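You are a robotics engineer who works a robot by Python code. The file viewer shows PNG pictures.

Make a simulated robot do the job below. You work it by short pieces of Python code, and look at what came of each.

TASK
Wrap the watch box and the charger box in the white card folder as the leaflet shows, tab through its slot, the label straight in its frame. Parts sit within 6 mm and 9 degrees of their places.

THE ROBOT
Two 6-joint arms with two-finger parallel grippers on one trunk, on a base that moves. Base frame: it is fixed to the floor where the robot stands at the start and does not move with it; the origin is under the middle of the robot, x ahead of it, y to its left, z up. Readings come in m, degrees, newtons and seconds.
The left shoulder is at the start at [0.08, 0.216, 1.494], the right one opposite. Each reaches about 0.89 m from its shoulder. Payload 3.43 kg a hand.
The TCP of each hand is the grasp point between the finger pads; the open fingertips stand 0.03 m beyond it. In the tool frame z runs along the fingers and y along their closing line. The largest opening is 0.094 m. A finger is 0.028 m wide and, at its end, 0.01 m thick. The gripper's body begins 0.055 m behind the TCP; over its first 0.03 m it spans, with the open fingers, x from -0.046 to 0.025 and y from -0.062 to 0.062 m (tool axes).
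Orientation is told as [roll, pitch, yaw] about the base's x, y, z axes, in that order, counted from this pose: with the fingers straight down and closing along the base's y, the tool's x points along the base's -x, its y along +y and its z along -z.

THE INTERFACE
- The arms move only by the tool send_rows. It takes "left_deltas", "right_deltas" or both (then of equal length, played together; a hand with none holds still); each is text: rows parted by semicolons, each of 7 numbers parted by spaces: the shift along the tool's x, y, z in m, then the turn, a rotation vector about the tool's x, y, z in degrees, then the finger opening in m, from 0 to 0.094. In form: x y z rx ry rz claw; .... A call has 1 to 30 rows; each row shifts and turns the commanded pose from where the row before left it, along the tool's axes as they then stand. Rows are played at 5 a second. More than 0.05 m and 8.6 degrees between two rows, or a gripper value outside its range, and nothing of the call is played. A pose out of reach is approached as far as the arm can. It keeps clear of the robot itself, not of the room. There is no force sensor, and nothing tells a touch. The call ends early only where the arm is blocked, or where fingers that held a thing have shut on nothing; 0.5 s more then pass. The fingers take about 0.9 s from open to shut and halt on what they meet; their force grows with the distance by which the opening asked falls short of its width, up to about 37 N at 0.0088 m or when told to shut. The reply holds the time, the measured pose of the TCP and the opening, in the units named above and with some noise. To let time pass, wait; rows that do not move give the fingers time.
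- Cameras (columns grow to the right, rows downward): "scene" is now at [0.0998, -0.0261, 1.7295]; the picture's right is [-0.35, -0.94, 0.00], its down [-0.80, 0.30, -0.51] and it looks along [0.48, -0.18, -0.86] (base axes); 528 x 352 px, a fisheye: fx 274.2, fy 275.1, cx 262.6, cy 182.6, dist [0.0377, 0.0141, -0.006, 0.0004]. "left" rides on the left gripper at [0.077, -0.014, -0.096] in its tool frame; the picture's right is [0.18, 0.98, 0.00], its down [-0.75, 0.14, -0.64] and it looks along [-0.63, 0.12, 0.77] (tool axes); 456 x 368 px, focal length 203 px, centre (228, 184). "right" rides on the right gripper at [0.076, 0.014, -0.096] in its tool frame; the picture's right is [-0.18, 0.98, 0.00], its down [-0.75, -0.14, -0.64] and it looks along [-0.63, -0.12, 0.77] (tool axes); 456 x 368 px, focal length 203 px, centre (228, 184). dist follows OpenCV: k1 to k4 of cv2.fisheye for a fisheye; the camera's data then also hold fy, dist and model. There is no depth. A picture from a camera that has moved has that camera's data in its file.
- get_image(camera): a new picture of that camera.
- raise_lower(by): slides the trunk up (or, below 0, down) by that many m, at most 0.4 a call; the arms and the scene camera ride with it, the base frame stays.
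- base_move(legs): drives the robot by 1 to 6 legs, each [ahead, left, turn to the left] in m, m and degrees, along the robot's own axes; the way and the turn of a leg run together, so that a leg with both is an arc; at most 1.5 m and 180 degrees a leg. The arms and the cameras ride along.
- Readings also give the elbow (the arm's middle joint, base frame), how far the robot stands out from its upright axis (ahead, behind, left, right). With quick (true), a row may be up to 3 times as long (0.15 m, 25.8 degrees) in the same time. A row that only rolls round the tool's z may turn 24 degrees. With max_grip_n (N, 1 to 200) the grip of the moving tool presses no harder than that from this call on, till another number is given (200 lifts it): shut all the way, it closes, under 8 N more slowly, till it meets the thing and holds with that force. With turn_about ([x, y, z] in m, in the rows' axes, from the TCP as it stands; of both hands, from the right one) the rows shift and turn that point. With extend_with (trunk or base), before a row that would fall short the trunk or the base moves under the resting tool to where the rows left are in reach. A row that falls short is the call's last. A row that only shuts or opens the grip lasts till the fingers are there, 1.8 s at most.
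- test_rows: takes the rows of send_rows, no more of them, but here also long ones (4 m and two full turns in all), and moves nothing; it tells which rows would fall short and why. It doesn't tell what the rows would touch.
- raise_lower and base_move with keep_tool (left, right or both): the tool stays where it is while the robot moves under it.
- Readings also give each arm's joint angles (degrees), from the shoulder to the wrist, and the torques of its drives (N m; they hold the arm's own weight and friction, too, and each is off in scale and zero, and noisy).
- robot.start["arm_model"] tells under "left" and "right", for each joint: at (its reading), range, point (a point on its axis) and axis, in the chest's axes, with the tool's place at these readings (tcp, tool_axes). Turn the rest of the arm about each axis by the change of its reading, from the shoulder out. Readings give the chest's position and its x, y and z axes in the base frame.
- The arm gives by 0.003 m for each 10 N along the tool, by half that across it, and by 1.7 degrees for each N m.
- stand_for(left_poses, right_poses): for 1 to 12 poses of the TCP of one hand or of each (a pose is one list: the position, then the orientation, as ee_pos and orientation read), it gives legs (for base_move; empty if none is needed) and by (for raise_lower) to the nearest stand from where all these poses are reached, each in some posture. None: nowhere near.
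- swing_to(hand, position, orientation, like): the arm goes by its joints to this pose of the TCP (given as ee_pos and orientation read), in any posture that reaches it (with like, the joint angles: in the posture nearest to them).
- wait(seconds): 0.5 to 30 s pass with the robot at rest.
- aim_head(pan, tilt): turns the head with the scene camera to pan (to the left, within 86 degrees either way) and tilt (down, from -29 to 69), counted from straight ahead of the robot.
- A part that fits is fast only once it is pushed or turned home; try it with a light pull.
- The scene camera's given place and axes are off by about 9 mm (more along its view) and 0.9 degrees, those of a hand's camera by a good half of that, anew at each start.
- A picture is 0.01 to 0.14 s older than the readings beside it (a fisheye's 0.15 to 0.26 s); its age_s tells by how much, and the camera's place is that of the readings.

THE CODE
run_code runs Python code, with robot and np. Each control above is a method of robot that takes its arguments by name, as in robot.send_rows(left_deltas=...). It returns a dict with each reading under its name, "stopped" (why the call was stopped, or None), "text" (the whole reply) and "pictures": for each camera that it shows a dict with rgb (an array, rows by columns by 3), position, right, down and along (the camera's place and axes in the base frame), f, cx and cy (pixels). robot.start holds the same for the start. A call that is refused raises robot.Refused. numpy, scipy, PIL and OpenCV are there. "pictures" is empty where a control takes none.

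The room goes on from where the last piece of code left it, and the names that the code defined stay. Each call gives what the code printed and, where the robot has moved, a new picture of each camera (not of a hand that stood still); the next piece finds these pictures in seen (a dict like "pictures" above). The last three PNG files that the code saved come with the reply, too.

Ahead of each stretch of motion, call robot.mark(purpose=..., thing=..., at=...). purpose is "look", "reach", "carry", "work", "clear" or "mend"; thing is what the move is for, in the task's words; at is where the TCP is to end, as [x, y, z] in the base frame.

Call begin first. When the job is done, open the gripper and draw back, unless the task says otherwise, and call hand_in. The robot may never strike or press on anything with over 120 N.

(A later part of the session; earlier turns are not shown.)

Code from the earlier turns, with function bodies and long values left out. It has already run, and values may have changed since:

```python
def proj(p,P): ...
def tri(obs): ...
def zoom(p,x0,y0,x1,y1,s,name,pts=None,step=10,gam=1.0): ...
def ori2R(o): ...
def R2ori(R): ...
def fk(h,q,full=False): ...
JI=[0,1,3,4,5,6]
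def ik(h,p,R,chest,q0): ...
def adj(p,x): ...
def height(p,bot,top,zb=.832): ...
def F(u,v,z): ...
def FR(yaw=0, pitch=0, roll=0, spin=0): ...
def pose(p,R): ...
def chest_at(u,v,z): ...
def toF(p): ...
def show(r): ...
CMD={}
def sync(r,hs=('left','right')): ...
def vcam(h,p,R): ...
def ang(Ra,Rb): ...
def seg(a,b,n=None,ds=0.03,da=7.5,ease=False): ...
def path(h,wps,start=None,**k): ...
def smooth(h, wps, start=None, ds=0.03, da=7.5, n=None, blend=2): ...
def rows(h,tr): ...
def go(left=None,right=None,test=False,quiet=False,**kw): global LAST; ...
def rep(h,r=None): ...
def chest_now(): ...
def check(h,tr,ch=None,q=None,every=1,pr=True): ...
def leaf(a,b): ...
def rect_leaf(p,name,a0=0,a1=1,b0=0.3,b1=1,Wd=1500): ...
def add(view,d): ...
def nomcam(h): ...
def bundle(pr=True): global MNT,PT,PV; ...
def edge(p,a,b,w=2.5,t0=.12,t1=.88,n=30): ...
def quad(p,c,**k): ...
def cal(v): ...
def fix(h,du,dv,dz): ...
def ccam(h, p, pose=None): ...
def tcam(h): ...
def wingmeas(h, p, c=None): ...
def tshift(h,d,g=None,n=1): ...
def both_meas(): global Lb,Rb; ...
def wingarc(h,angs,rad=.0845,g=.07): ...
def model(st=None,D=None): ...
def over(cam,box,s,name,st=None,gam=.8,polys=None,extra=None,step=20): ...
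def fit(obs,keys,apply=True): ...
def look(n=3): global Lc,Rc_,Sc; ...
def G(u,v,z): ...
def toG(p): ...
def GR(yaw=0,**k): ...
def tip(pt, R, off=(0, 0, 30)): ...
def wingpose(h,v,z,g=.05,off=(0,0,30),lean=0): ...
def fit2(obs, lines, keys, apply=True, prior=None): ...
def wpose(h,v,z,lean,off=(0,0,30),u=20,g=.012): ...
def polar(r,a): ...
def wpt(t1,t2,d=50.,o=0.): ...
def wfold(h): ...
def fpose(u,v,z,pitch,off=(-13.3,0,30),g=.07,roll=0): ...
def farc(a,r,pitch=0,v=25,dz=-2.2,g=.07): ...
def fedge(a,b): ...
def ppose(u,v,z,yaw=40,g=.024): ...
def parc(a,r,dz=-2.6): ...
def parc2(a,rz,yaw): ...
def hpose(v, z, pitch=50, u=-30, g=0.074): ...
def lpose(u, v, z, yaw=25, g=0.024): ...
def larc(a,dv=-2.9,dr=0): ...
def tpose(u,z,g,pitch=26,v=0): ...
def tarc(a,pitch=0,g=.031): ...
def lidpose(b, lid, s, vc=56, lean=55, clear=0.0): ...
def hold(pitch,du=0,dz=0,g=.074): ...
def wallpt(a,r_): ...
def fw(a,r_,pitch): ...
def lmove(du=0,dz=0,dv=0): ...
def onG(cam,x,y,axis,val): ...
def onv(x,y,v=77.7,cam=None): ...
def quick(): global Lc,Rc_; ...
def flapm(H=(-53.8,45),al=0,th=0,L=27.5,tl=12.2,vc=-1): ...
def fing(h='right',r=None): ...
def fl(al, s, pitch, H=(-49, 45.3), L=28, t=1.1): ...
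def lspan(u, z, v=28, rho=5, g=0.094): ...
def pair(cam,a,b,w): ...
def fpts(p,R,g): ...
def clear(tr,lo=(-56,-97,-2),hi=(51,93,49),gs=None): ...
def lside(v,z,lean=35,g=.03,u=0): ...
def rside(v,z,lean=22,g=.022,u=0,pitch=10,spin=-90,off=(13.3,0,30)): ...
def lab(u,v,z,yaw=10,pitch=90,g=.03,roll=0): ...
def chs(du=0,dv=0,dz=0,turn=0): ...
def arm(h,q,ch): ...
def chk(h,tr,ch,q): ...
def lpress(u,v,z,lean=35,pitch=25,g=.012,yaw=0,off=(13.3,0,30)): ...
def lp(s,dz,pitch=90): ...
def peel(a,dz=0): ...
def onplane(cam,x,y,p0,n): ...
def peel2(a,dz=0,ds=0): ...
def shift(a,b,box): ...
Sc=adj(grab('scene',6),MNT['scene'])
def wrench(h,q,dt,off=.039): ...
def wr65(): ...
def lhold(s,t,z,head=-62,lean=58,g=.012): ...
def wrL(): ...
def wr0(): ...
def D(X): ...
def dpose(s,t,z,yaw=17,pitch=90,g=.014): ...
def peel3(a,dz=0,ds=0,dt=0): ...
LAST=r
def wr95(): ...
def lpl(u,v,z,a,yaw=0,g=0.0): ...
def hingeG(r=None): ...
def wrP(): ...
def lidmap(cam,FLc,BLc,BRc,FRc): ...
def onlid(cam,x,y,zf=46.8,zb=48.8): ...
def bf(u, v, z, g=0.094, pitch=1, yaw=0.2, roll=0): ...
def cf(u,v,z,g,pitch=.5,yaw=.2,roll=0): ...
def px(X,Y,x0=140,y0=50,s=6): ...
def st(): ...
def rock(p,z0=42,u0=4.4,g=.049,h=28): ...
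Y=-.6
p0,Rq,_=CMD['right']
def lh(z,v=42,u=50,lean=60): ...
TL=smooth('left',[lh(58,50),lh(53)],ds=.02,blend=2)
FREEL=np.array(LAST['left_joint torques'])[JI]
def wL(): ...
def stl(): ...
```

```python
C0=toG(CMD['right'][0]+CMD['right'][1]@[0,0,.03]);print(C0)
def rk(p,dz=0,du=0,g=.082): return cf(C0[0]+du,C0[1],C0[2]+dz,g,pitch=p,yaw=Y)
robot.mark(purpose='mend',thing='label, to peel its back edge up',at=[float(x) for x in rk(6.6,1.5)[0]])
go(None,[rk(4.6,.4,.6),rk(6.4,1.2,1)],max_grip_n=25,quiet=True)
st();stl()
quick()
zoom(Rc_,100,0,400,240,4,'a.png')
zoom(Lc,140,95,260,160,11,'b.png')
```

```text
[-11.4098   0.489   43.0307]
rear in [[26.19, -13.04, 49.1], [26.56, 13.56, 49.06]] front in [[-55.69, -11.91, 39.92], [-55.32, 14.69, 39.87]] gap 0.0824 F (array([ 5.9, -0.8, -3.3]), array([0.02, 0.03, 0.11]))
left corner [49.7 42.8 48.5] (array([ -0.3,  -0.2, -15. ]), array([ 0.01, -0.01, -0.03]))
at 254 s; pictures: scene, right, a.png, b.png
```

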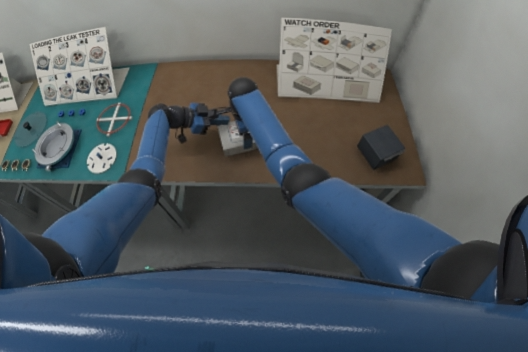

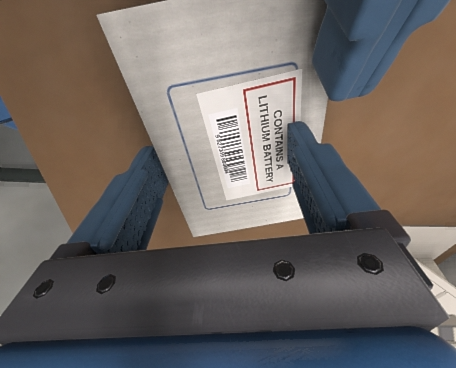

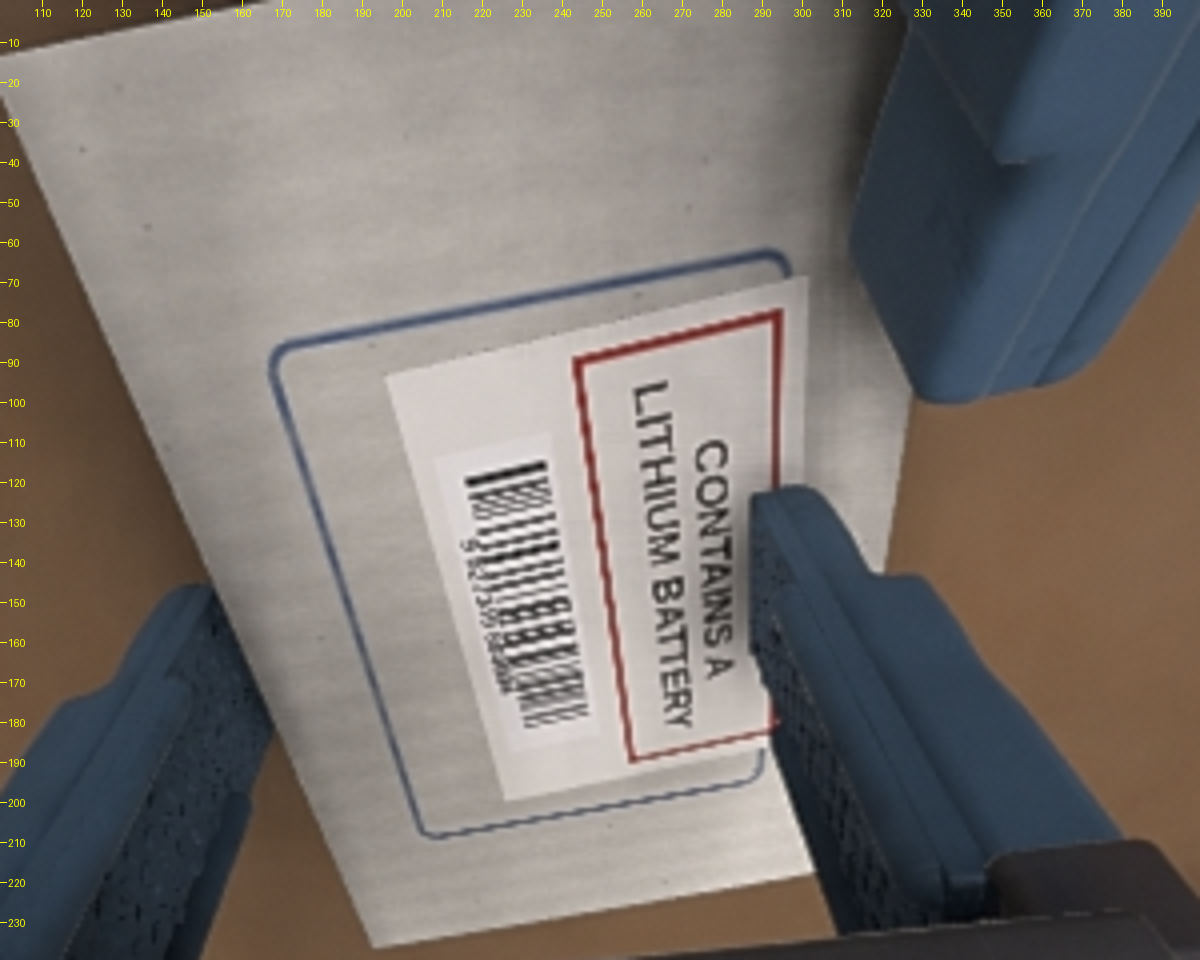

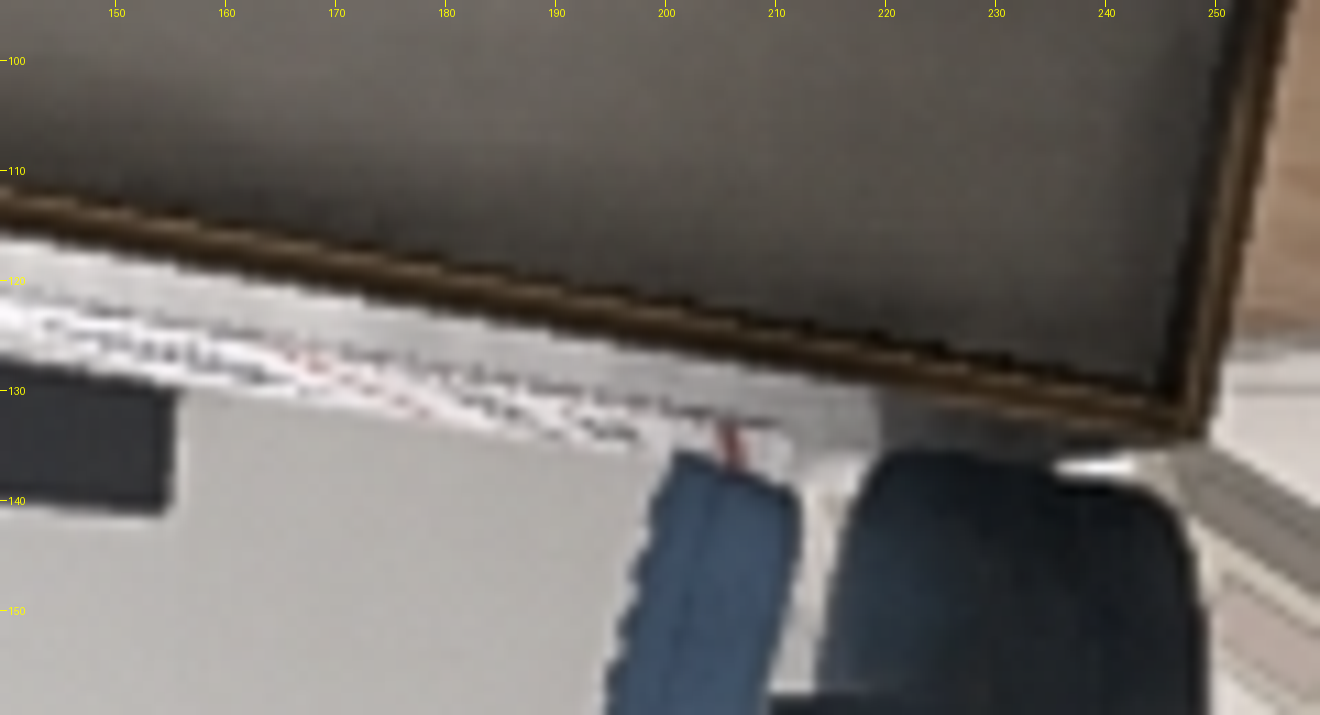

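```python
def ff(u,v,z,g=.08,pitch=-2.5,yaw=-.6):
    # front finger's inner lower edge
    R=GR(spin=-90,pitch=pitch,yaw=yaw);return (tip(G(u,v,z),R,(0,-g*500,30)),R,g)
for dz in(-.04,-.06,-.08):
    ch=chs(0,0,dz);print(dz)
    for P_ in(ff(-24,0,46),ff(-6,0,62,.055,-18)): print(ik('right',*P_[:2],ch,LAST['right_joint angles']))
    print(ik('left',*lh(48,54,8)[:2],ch,LAST['left_joint angles']))
print([j['range'] for j in robot.start['arm_model']['left']['joints']] if 'joints' in robot.start['arm_model']['left'] else robot.start['arm_model']['left'])
```

```text
-0.04
(array([-25.2781,  62.3314,   0.    ,  12.4669,   0.3487, -76.0179,  96.7546]), np.float64(3.248983782719231))
(array([-24.6759,  63.4866,   0.    ,  12.465 ,   1.9103, -79.2754,  96.06  ]), np.float64(34.086406876029365))
(array([  8.7857,  21.679 ,   0.    ,  68.843 ,  59.5054, -81.4732, -84.2607]), np.float64(6.201054673025133e-12))
-0.06
(array([-25.2758,  61.528 ,   0.    ,  17.8238,   0.3445, -81.966 ,  96.7806]), np.float64(9.252863028058553e-13))
(array([-24.6669,  65.1386,   0.    ,  12.4668,   1.9182, -82.3421,  96.1061]), np.float64(30.692417420690777))
(array([  8.7857,  21.4129,   0.    ,  72.8432,  59.0781, -83.3805, -81.022 ]), np.float64(1.707035549833565e-13))
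-0.08
(array([-25.2743,  57.7603,   0.    ,  29.2952,   0.341 , -89.6696,  96.8259]), np.float64(2.2484675365689255e-13))
(array([-24.6592,  66.7809,   0.    ,  12.4708,   1.9273, -85.2911,  96.1539]), np.float64(27.603112943846465))
(array([  8.7856,  21.3843,   0.    ,  76.4714,  58.7705, -85.2388, -77.9238]), np.float64(8.827172667355366e-13))
{'at': [-16.7, 19.24, 0.0, 91.24, 0.0, -110.48, 16.7], 'range': [[-107.0, 107.0], [-66.0, 124.0], [0.0, 0.0], [2.0, 147.0], [-164.0, 164.0], [-115.0, 115.0], [-172.0, 172.0]], 'point': [[0.0796, 0.2157, 0.1021], [0.0797, 0.2157, 0.0002], [0.114, 0.2054, -0.1024], [0.2276, 0.1713, -0.3297], [0.3312, 0.1402, -0.3288], [0.5249, 0.0821, -0.2532], [0.525, 0.0821, -0.3232]], 'axis': [[-0.0002, 0.0001, 1.0], [-0.2874, -0.9578, 0.0], [0.0, 0.0, 0.0], [-0.2874, -0.9578, 0.0], [-0.8972, 0.2692, -0.3501], [-0.2874, -0.9578, 0.0], [-0.0003, 0.0001, 1.0]], 'slides': [False, False, False, False, False, False, False], 'tcp': [0.525, 0.0821, -0.4582], 'tool_axes': [[-1.0, 0.0, -0.0003], [0.0, 1.0, -0.0001], [0.0003, -0.0001, -1.0]]}
at 254 s; pictures: none, as the robot has not moved
```

```python
for du,dv in((.05,0),(.06,0),(.07,0),(.06,.03),(.08,0)):
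    ch=chs(du,dv,0);print(du,dv)
    for P_ in(ff(-24,0,46),ff(-6,0,62,.055,-15)): q,e=ik('right',*P_[:2],ch,LAST['right_joint angles']);print(q.round(),round(e,1))
    q,e=ik('left',*lh(48,54,8)[:2],ch,LAST['left_joint angles']);print(q.round(),round(e,1))
look(2)
print([toF(G(*onG(Sc,x,y,2,0))) for x,y in((180,183),(240,184),(400,186))])
print(toF([.027,-.117,0]),robot.start['stands out'])
```

```text
0.05 0
[-27.  45.   0.  39.   0. -87.  99.] 0.0
[-27.  60.   0.  12.   2. -81.  98.] 14.8
[ 10.  14.   0.  73.  60. -81. -88.] 0.0
0.06 0
[-28.  43.   0.  44.   0. -90.  99.] 0.0
[-27.  59.   0.  12.   2. -82.  98.] 10.7
[ 10.  12.   0.  76.  60. -81. -87.] 0.0
0.07 0
[-28.  40.   0.  49.   0. -92. 100.] 0.0
[-27.  59.   0.  12.   2. -84.  99.] 6.7
[ 10.  10.   0.  78.  60. -82. -87.] 0.0
0.06 0.03
[-25.  39.   0.  51.   0. -93.  97.] 0.0
[-25.  59.   0.  12.   2. -85.  96.] 4.8
[  6.  11.   0.  77.  60. -78. -85.] 0.0
0.08 0
[-29.  38.   0.  53.   0. -93. 100.] 0.0
[-28.  59.   0.  12.   2. -85.  99.] 2.7
[ 11.   9.   0.  80.  60. -82. -87.] 0.0
[array([-0.1634,  0.2003,  0.821 ]), array([-0.1642,  0.0029,  0.821 ]), array([-0.1648, -0.5465,  0.821 ])]
[-0.6199 -0.0501  0.    ] [0.573, 0.332, 0.304, 0.394]
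at 254 s; pictures: none, as the robot has not moved
```

```python
robot.mark(purpose='mend',thing='label, to peel it by its front edge',at=[float(x) for x in ff(-24,0,47)[0]])
go(None,[rk(6.4,2,-2,.094)]*2,max_grip_n=200,quiet=True);st()
if LAST['right_finger_gap']>.09:
    go([lh(44,41,49.5),lh(50,42,49),lh(53,48,35),lh(54,54,18),lh(53,55,10)],[rk(6,5,-2,.094),rk(5,9,-2,.094),rk(3.5,12,-1.5,.094),rk(2,13,3,.094),rk(1,13,8,.084)],quiet=True)
    st();stl()
    r=robot.base_move(legs=[[0.06,0.05,0]],keep_tool='both');LAST=r;print(r['stopped']);rep('right');rep('left');st();stl()
look(3)
zoom(Rc_,100,0,400,240,4,'a.png')
zoom(Lc,100,80,340,180,6,'b.png')
```

```text
rear in [[33.44, -12.07, 50.19], [33.81, 14.53, 50.19]] front in [[-60.09, -10.77, 39.03], [-59.72, 15.83, 39.03]] gap 0.0942 F (array([ 1.4,  0.7, -2.5]), array([-0.05, -0.01,  0.  ]))
rear in [[39.29, -10.61, 56.79], [39.66, 15.98, 56.84]] front in [[-45.07, -9.43, 54.58], [-44.7, 17.17, 54.63]] gap 0.0844 F (array([ 1.1,  0.2, -0.9]), array([ 0.05,  0.05, -0.05]))
left corner [ 9.7 58.5 55.5] (array([-0.6, -0.7, -0.8]), array([-0.03, -0.07,  0.12]))
None
right F [0.0048 0.0005 0.9053] err mm [-0.1  0.9 -1.7] ang 0.52 gap 0.0844 q [-23.9, 29.0, 0.0, 70.8, -0.2, -98.3, 95.6] tq [0.43, 19.14, 0.17, 5.78, 0.13, -0.03, 0.11]
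left F [-0.0088  0.0762  0.9018] err mm [-2.7  2.2  1.3] ang 0.3 gap 0.0003 q [3.9, 10.2, 0.0, 79.4, 59.6, -76.8, -82.9] tq [0.35, 11.91, -0.04, 8.0, 1.26, 0.14, 0.07]
rear in [[39.09, -12.4, 55.39], [39.41, 14.19, 55.44]] front in [[-45.27, -11.37, 53.18], [-44.95, 15.23, 53.23]] gap 0.0844 F (array([ 0.2,  0. , -4.3]), array([ 0.06, -0.1 , -0.03]))
left corner [ 8.2 57.9 54.4] (array([-2.2, -0.6, -1.7]), array([-0.19, -0.2 ,  0.41]))
at 261 s; pictures: scene, right, left, a.png, b.png
```

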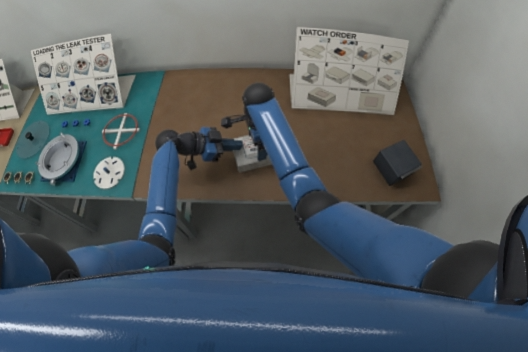

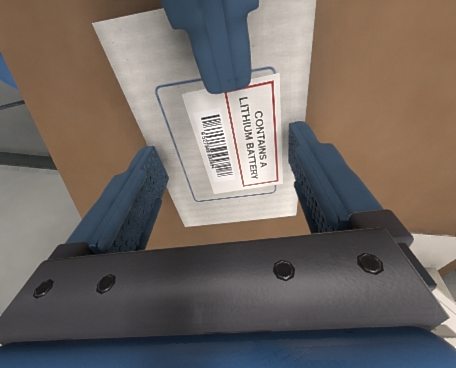

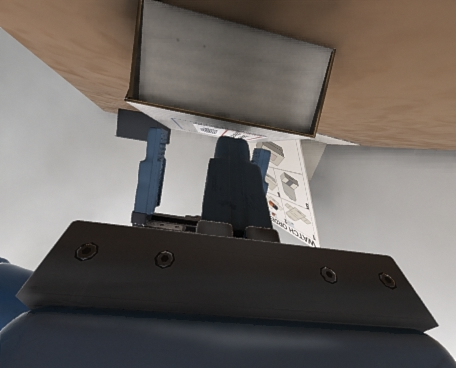

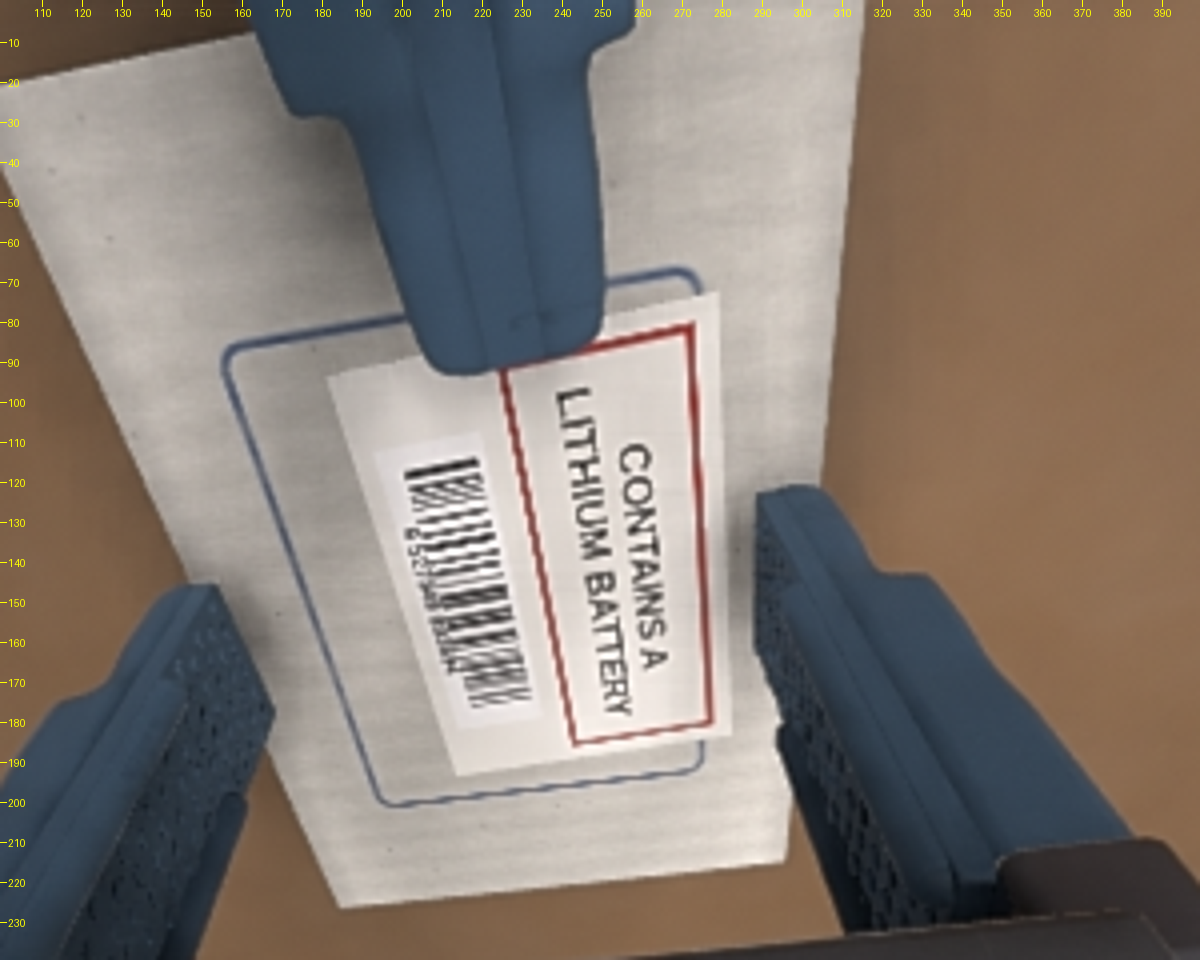

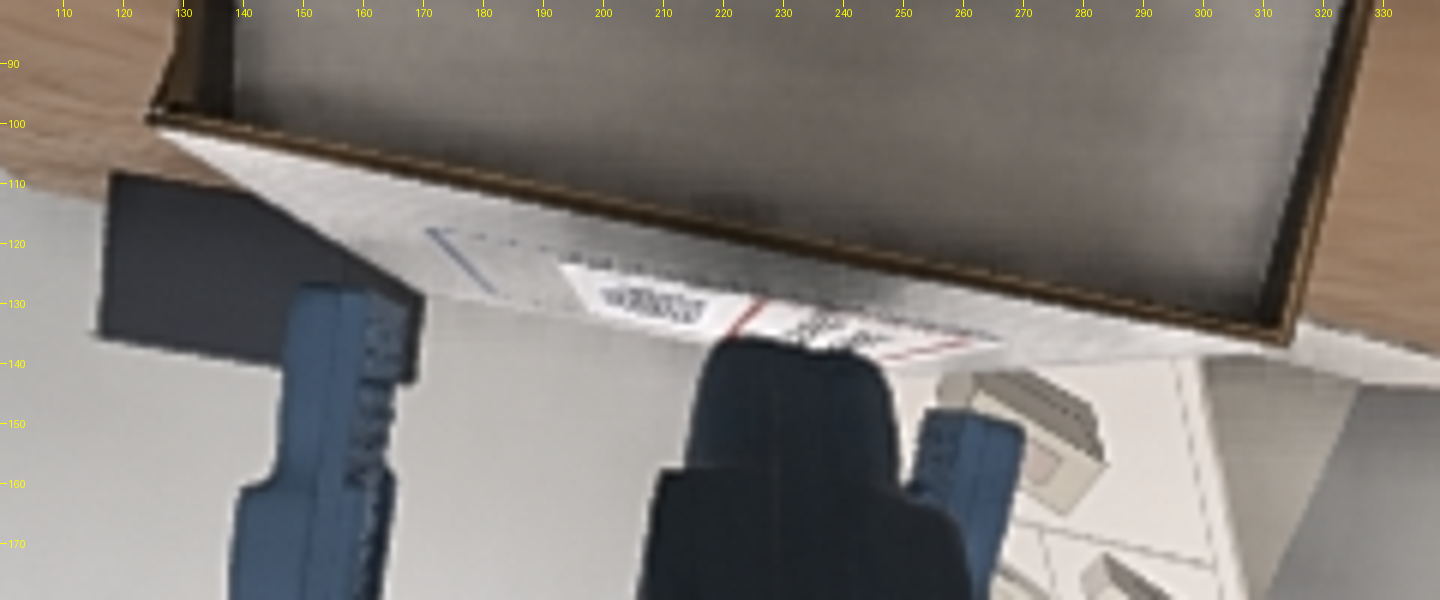

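```python
for n,p in dict(lFL=(326,376),lBL=(718,291),lFR=(457,777),lBR=(731,735),lidFR=(340,909),lidBR=(785,861),lidB=(863,5)).items(): print(n,onlid(Rc_,*px(*p,100,0,4),zf=47.3,zb=49.2))
FREEL=np.array(LAST['left_joint torques'])[JI]
t1=[ff(-40,0,55.5,.084,.2),ff(-31,0,56,.084,-1),ff(-26,0,55,.084,-1.8),ff(-26,0,52,.084,-2.3)]
go([lh(z,53,11) for z in(52,49,46,43)],t1,quiet=True)
FREEP=np.array(LAST['right_joint torques'])[JI]
st();stl()
look(3)
zoom(Rc_,100,0,400,240,4,'a.png')
zoom(Lc,100,80,340,180,6,'b.png')
```

```text
lFL [-18.6  41.7]
lBL [37.3 41.7]
lFR [-18.9 -38.2]
lBR [ 36.7 -37.7]
lidFR [-56.7 -74.4]
lidBR [ 47.6 -77.3]
lidB [54.4 67.6]
rear in [[58.05, -12.38, 47.56], [58.37, 14.22, 47.51]] front in [[-26.31, -11.35, 49.91], [-25.99, 15.25, 49.87]] gap 0.0844 F (array([0., 0., 0.]), array([0., 0., 0.]))
left corner [ 8.1 56.  48.3] (array([ 0.1,  0.3, -7.5]), array([0.05, 0.  , 0.  ]))
at 262 s; pictures: scene, right, left, a.png, b.png
```

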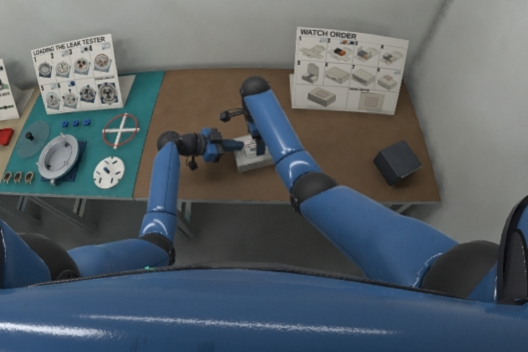

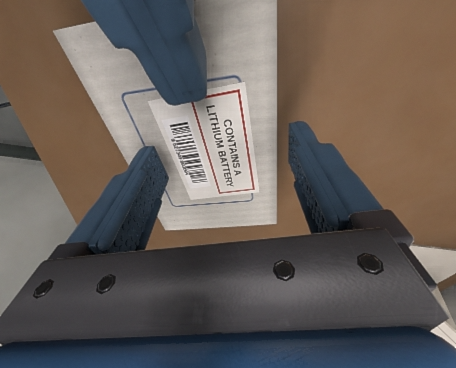

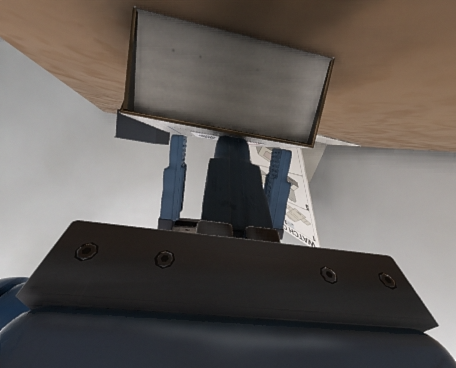

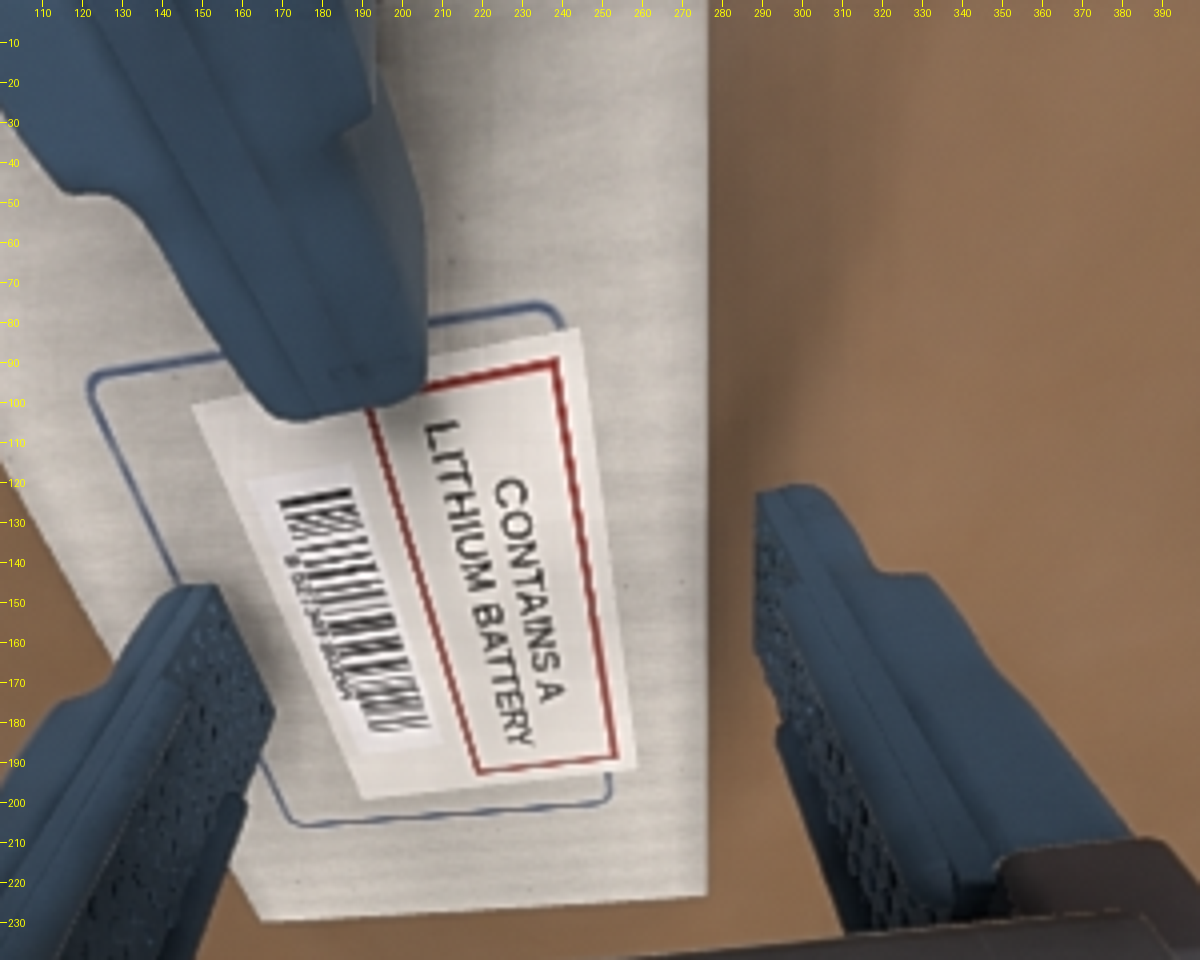

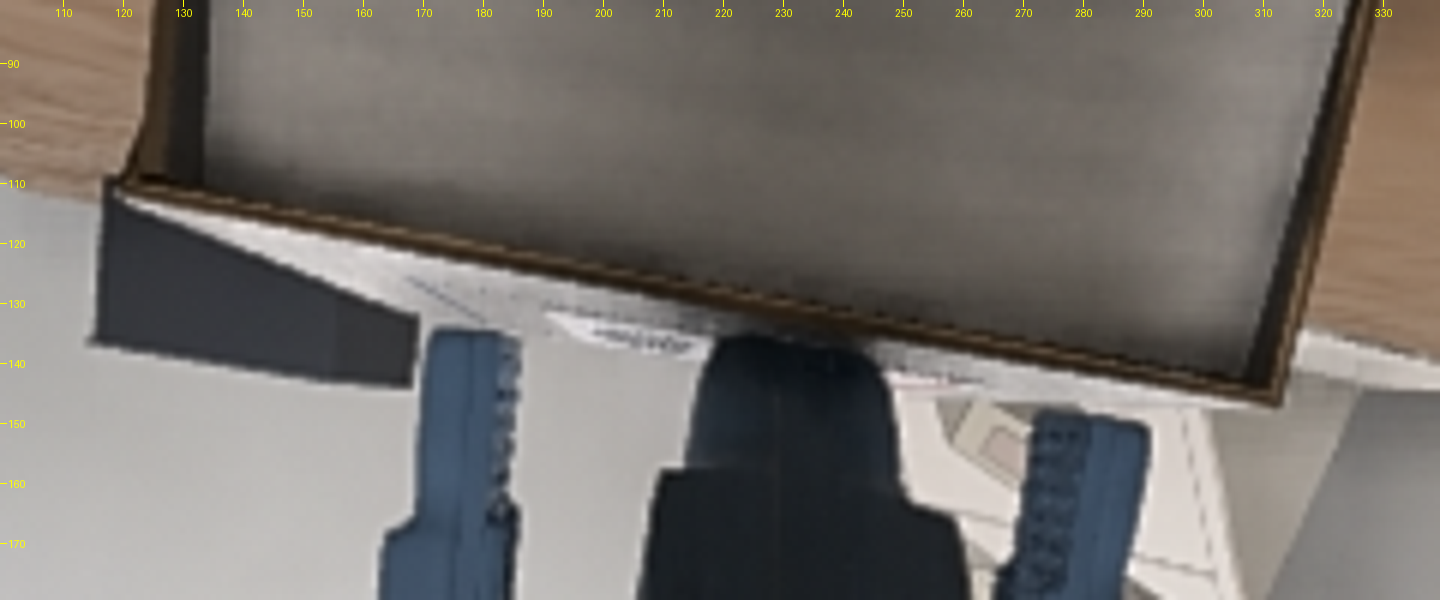

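```python
Y=-.3
def fc(zf,pitch,g,u=14.8): return cf(u,0,zf+35.7*np.sin(np.radians(pitch)),g,pitch=pitch,yaw=Y)
go(None,[fc(z,-2.3,.076) for z in(51,50,49,48.2)],max_grip_n=200,quiet=True);st()
go(None,[fc(48.1,-2.3,.064)],max_grip_n=6,quiet=True);st()
if LAST['right_finger_gap']>.0725: go(None,[fc(48.1,-2.3,.064)]*3,max_grip_n=6,quiet=True);st()
quick()
zoom(Rc_,120,60,320,220,6,'a.png')
zoom(Lc,150,115,300,165,9,'b.png')
```

```text
rear in [[51.2, -14.68, 45.37], [51.53, 11.92, 45.33]] front in [[-24.76, -13.75, 47.5], [-24.44, 12.85, 47.45]] gap 0.076 F (array([-0.8,  0.5,  0.2]), array([-0.06, -0.05,  0.02]))
rear in [[49.43, -13.19, 45.44], [49.62, 13.41, 45.54]] front in [[-22.13, -12.69, 47.69], [-21.94, 13.9, 47.79]] gap 0.0716 F (array([-1.7, -0.4, -2.4]), array([ 0.03, -0.03,  0.06]))
at 269 s; pictures: scene, right, a.png, b.png
```

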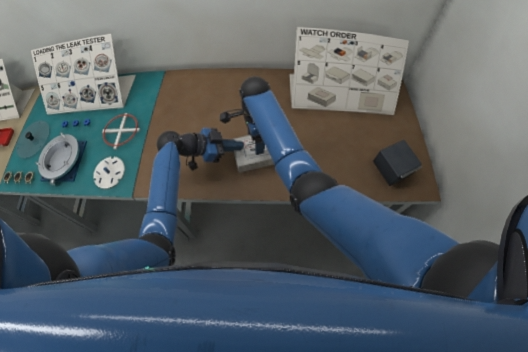

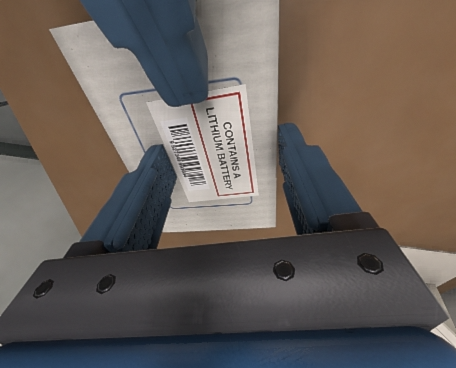

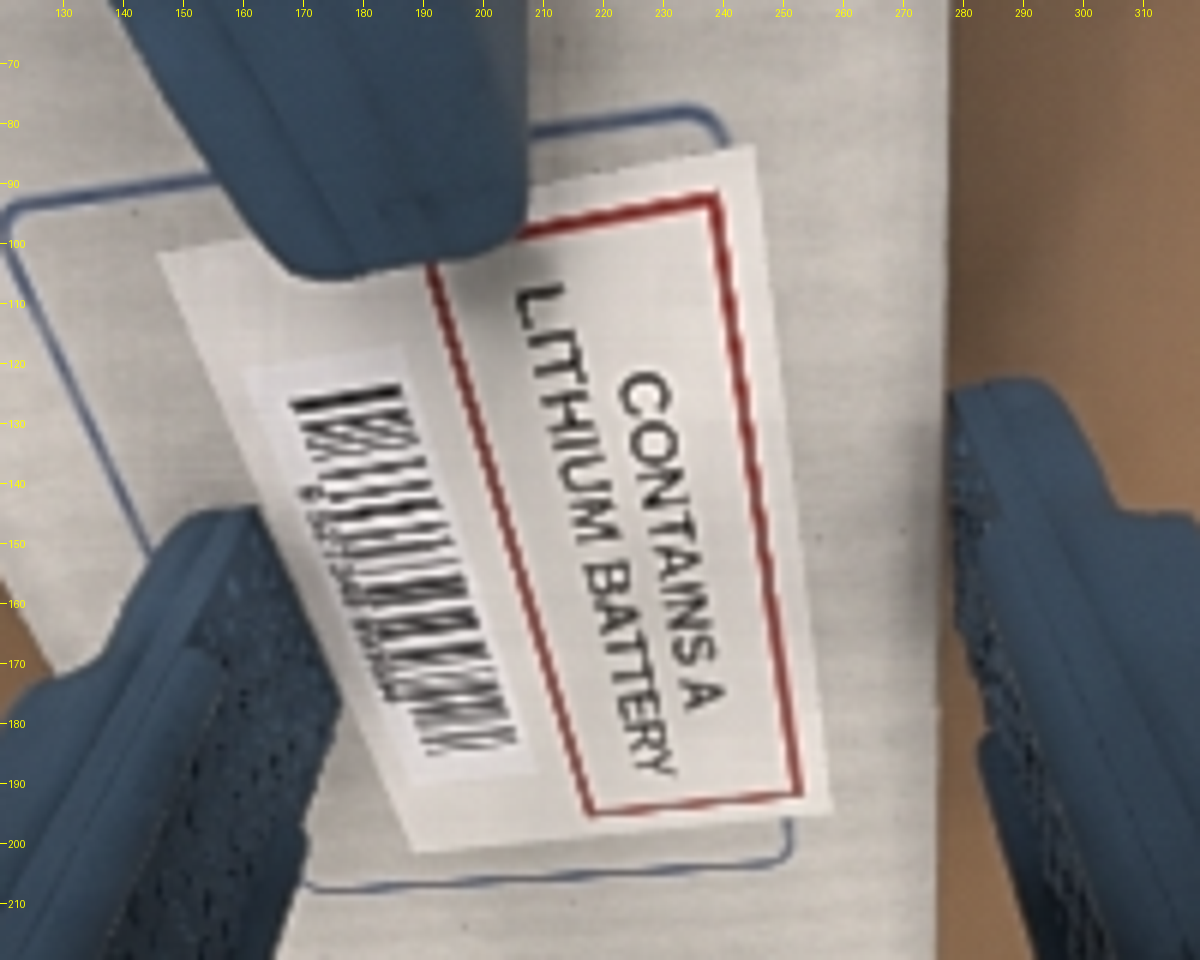

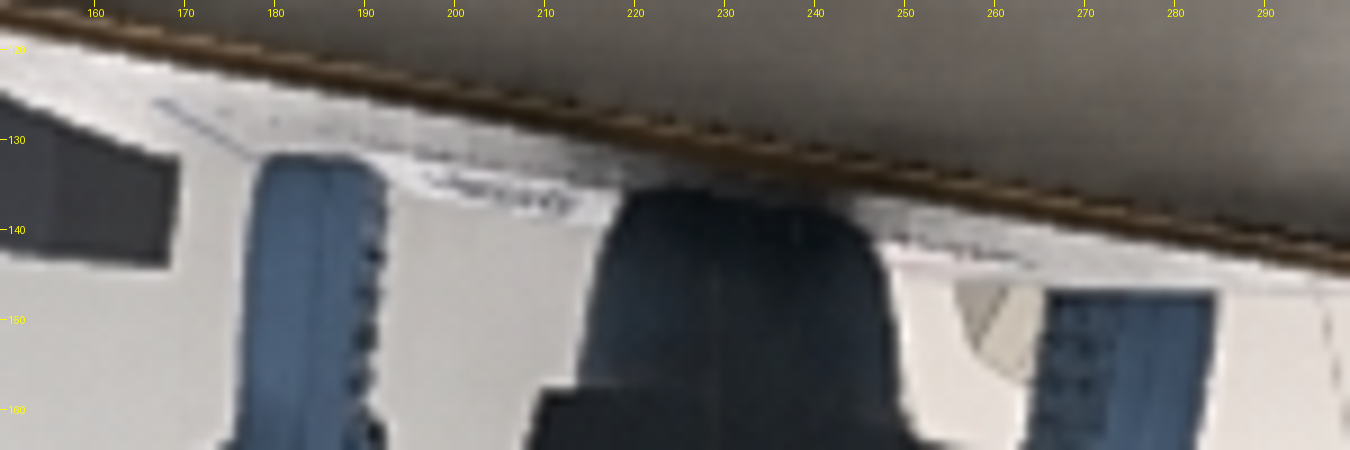

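```python
go(None,[fc(z,p,.064) for z,p in((47.3,-2.2),(48.5,-2.7),(50,-3.6),(51.5,-4.6))],max_grip_n=6,quiet=True);st();stl()
quick()
zoom(Rc_,120,60,320,220,6,'a.png')
zoom(Lc,150,115,300,165,9,'b.png')
```

```text
rear in [[47.07, -13.12, 44.8], [47.39, 13.48, 44.85]] front in [[-17.16, -12.34, 49.52], [-16.83, 14.26, 49.56]] gap 0.0644 F (array([-2.2, -0.2,  0.7]), array([ 0.08, -0.03,  0.12]))
left corner [ 8.2 56.1 48.3] (array([ 0.1,  1.3, -7.2]), array([ 0.07,  0.01, -0.01]))
at 272 s; pictures: scene, right, a.png, b.png
```

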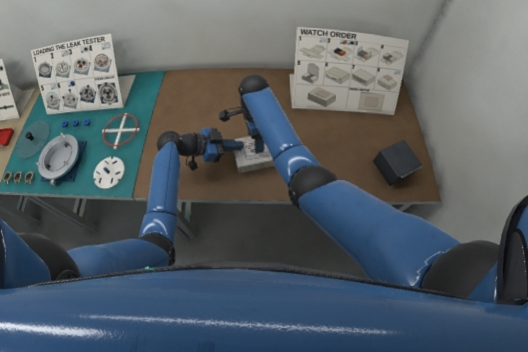

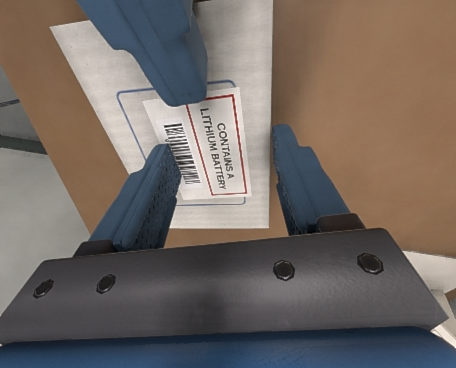

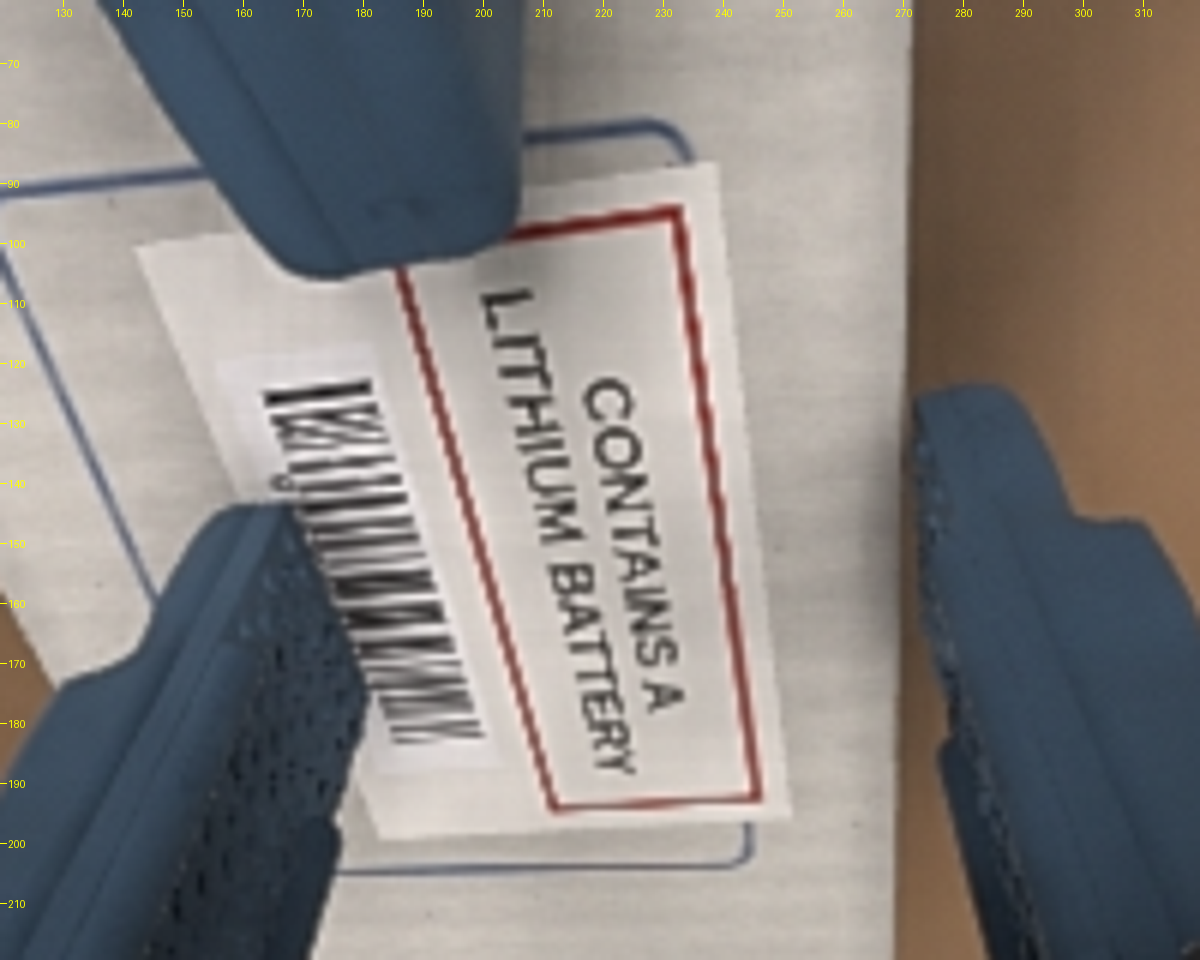

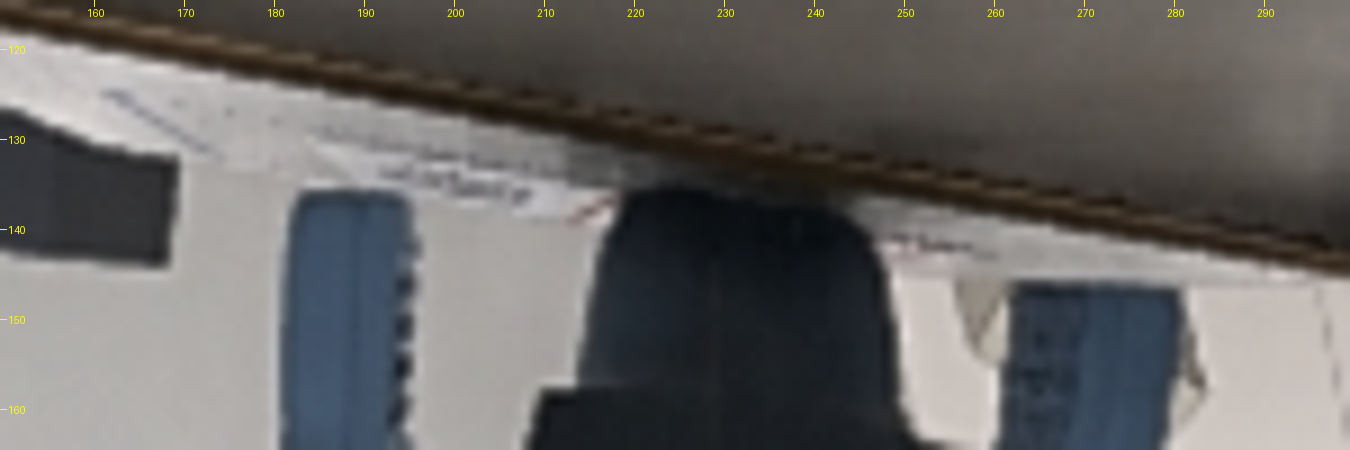

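```python
for n,p in dict(lFL=(134,245),lBL=(717,162),lFR=(379,841),lBR=(791,817),lidB2=(895,900),lidB=(912,5)).items(): print(n,onlid(Rc_,*px(*p,120,60,6),zf=47.3,zb=49.2))
Y=-1.6
def fc(zf,pitch,g,u=12.4,v=-7): return cf(u,v,zf+35.7*np.sin(np.radians(pitch)),g,pitch=pitch,yaw=Y)
TL=[lh(47,53,11),lh(50,52,8),lh(51,47,-8),lh(51,40,-26),lh(50.5,36,-35),lh(49,35,-36)]
TR=[fc(52.5,-4.2,.076,13.5,0),fc(52.5,-3.6,.076,12.4,0),fc(52.5,-3,.076,12.4,-1),fc(52,-2.5,.076,12.4,-4),fc(52,-2.3,.076),fc(52,-2.3,.076)]
go(TL,TR,test=True)
p,R,_=TL[-1];print('block',toG(p+R@[-.046,0,-.055]),toG(p+R@[-.046,0,-.12]));p,R,_=TR[-1];print('rcam',toG(p+R@[.076,.014,-.096]))
```

```text
lFL [-23.3  43.3]
lBL [33.2 41.1]
lFR [-26.9 -37.3]
lBR [ 29.9 -38.5]
lidB2 [ 42.  -55.4]
lidB [50.6 50.1]
every row is in reach
block [-36.0021  78.9622 142.8553] [-36.0048 135.2538 175.3553]
rcam [ 33.5564  68.4396 175.9039]
at 272 s; pictures: scene
```

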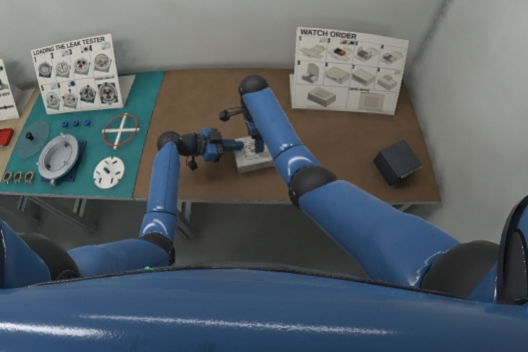

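```python
Y=-3.1
def fc(zf,pitch,g,u=11.4,v=-6): return cf(u,v,zf+35.7*np.sin(np.radians(pitch)),g,pitch=pitch,yaw=Y)
TR=[fc(52.5,-4.2,.078,13.5,0),fc(52.5,-3.6,.078,12.4,0),fc(52.5,-3,.078,11.8,-1),fc(52,-2.5,.078,11.4,-4),fc(51.5,-2.3,.078),fc(51,-2.3,.078)]
go(TL,TR,max_grip_n=200,quiet=True);st();stl()
FREEP=np.array(LAST['right_joint torques'])[JI];FREEL=np.array(LAST['left_joint torques'])[JI]
look(2)
zoom(Rc_,100,40,320,230,6,'a.png')
zoom(Lc,150,95,380,175,6,'b.png')
```

```text
rear in [[49.13, -20.17, 47.92], [50.56, 6.39, 47.92]] front in [[-28.82, -15.95, 50.51], [-27.38, 10.62, 50.51]] gap 0.0781 F (array([-0.4, -0.1, -0.3]), array([-0.02, -0.03,  0.01]))
left corner [-37.7  38.1  51.5] (array([-0.4,  0.3, -0.2]), array([-0.03, -0.06,  0.08]))
at 275 s; pictures: scene, right, left, a.png, b.png
```

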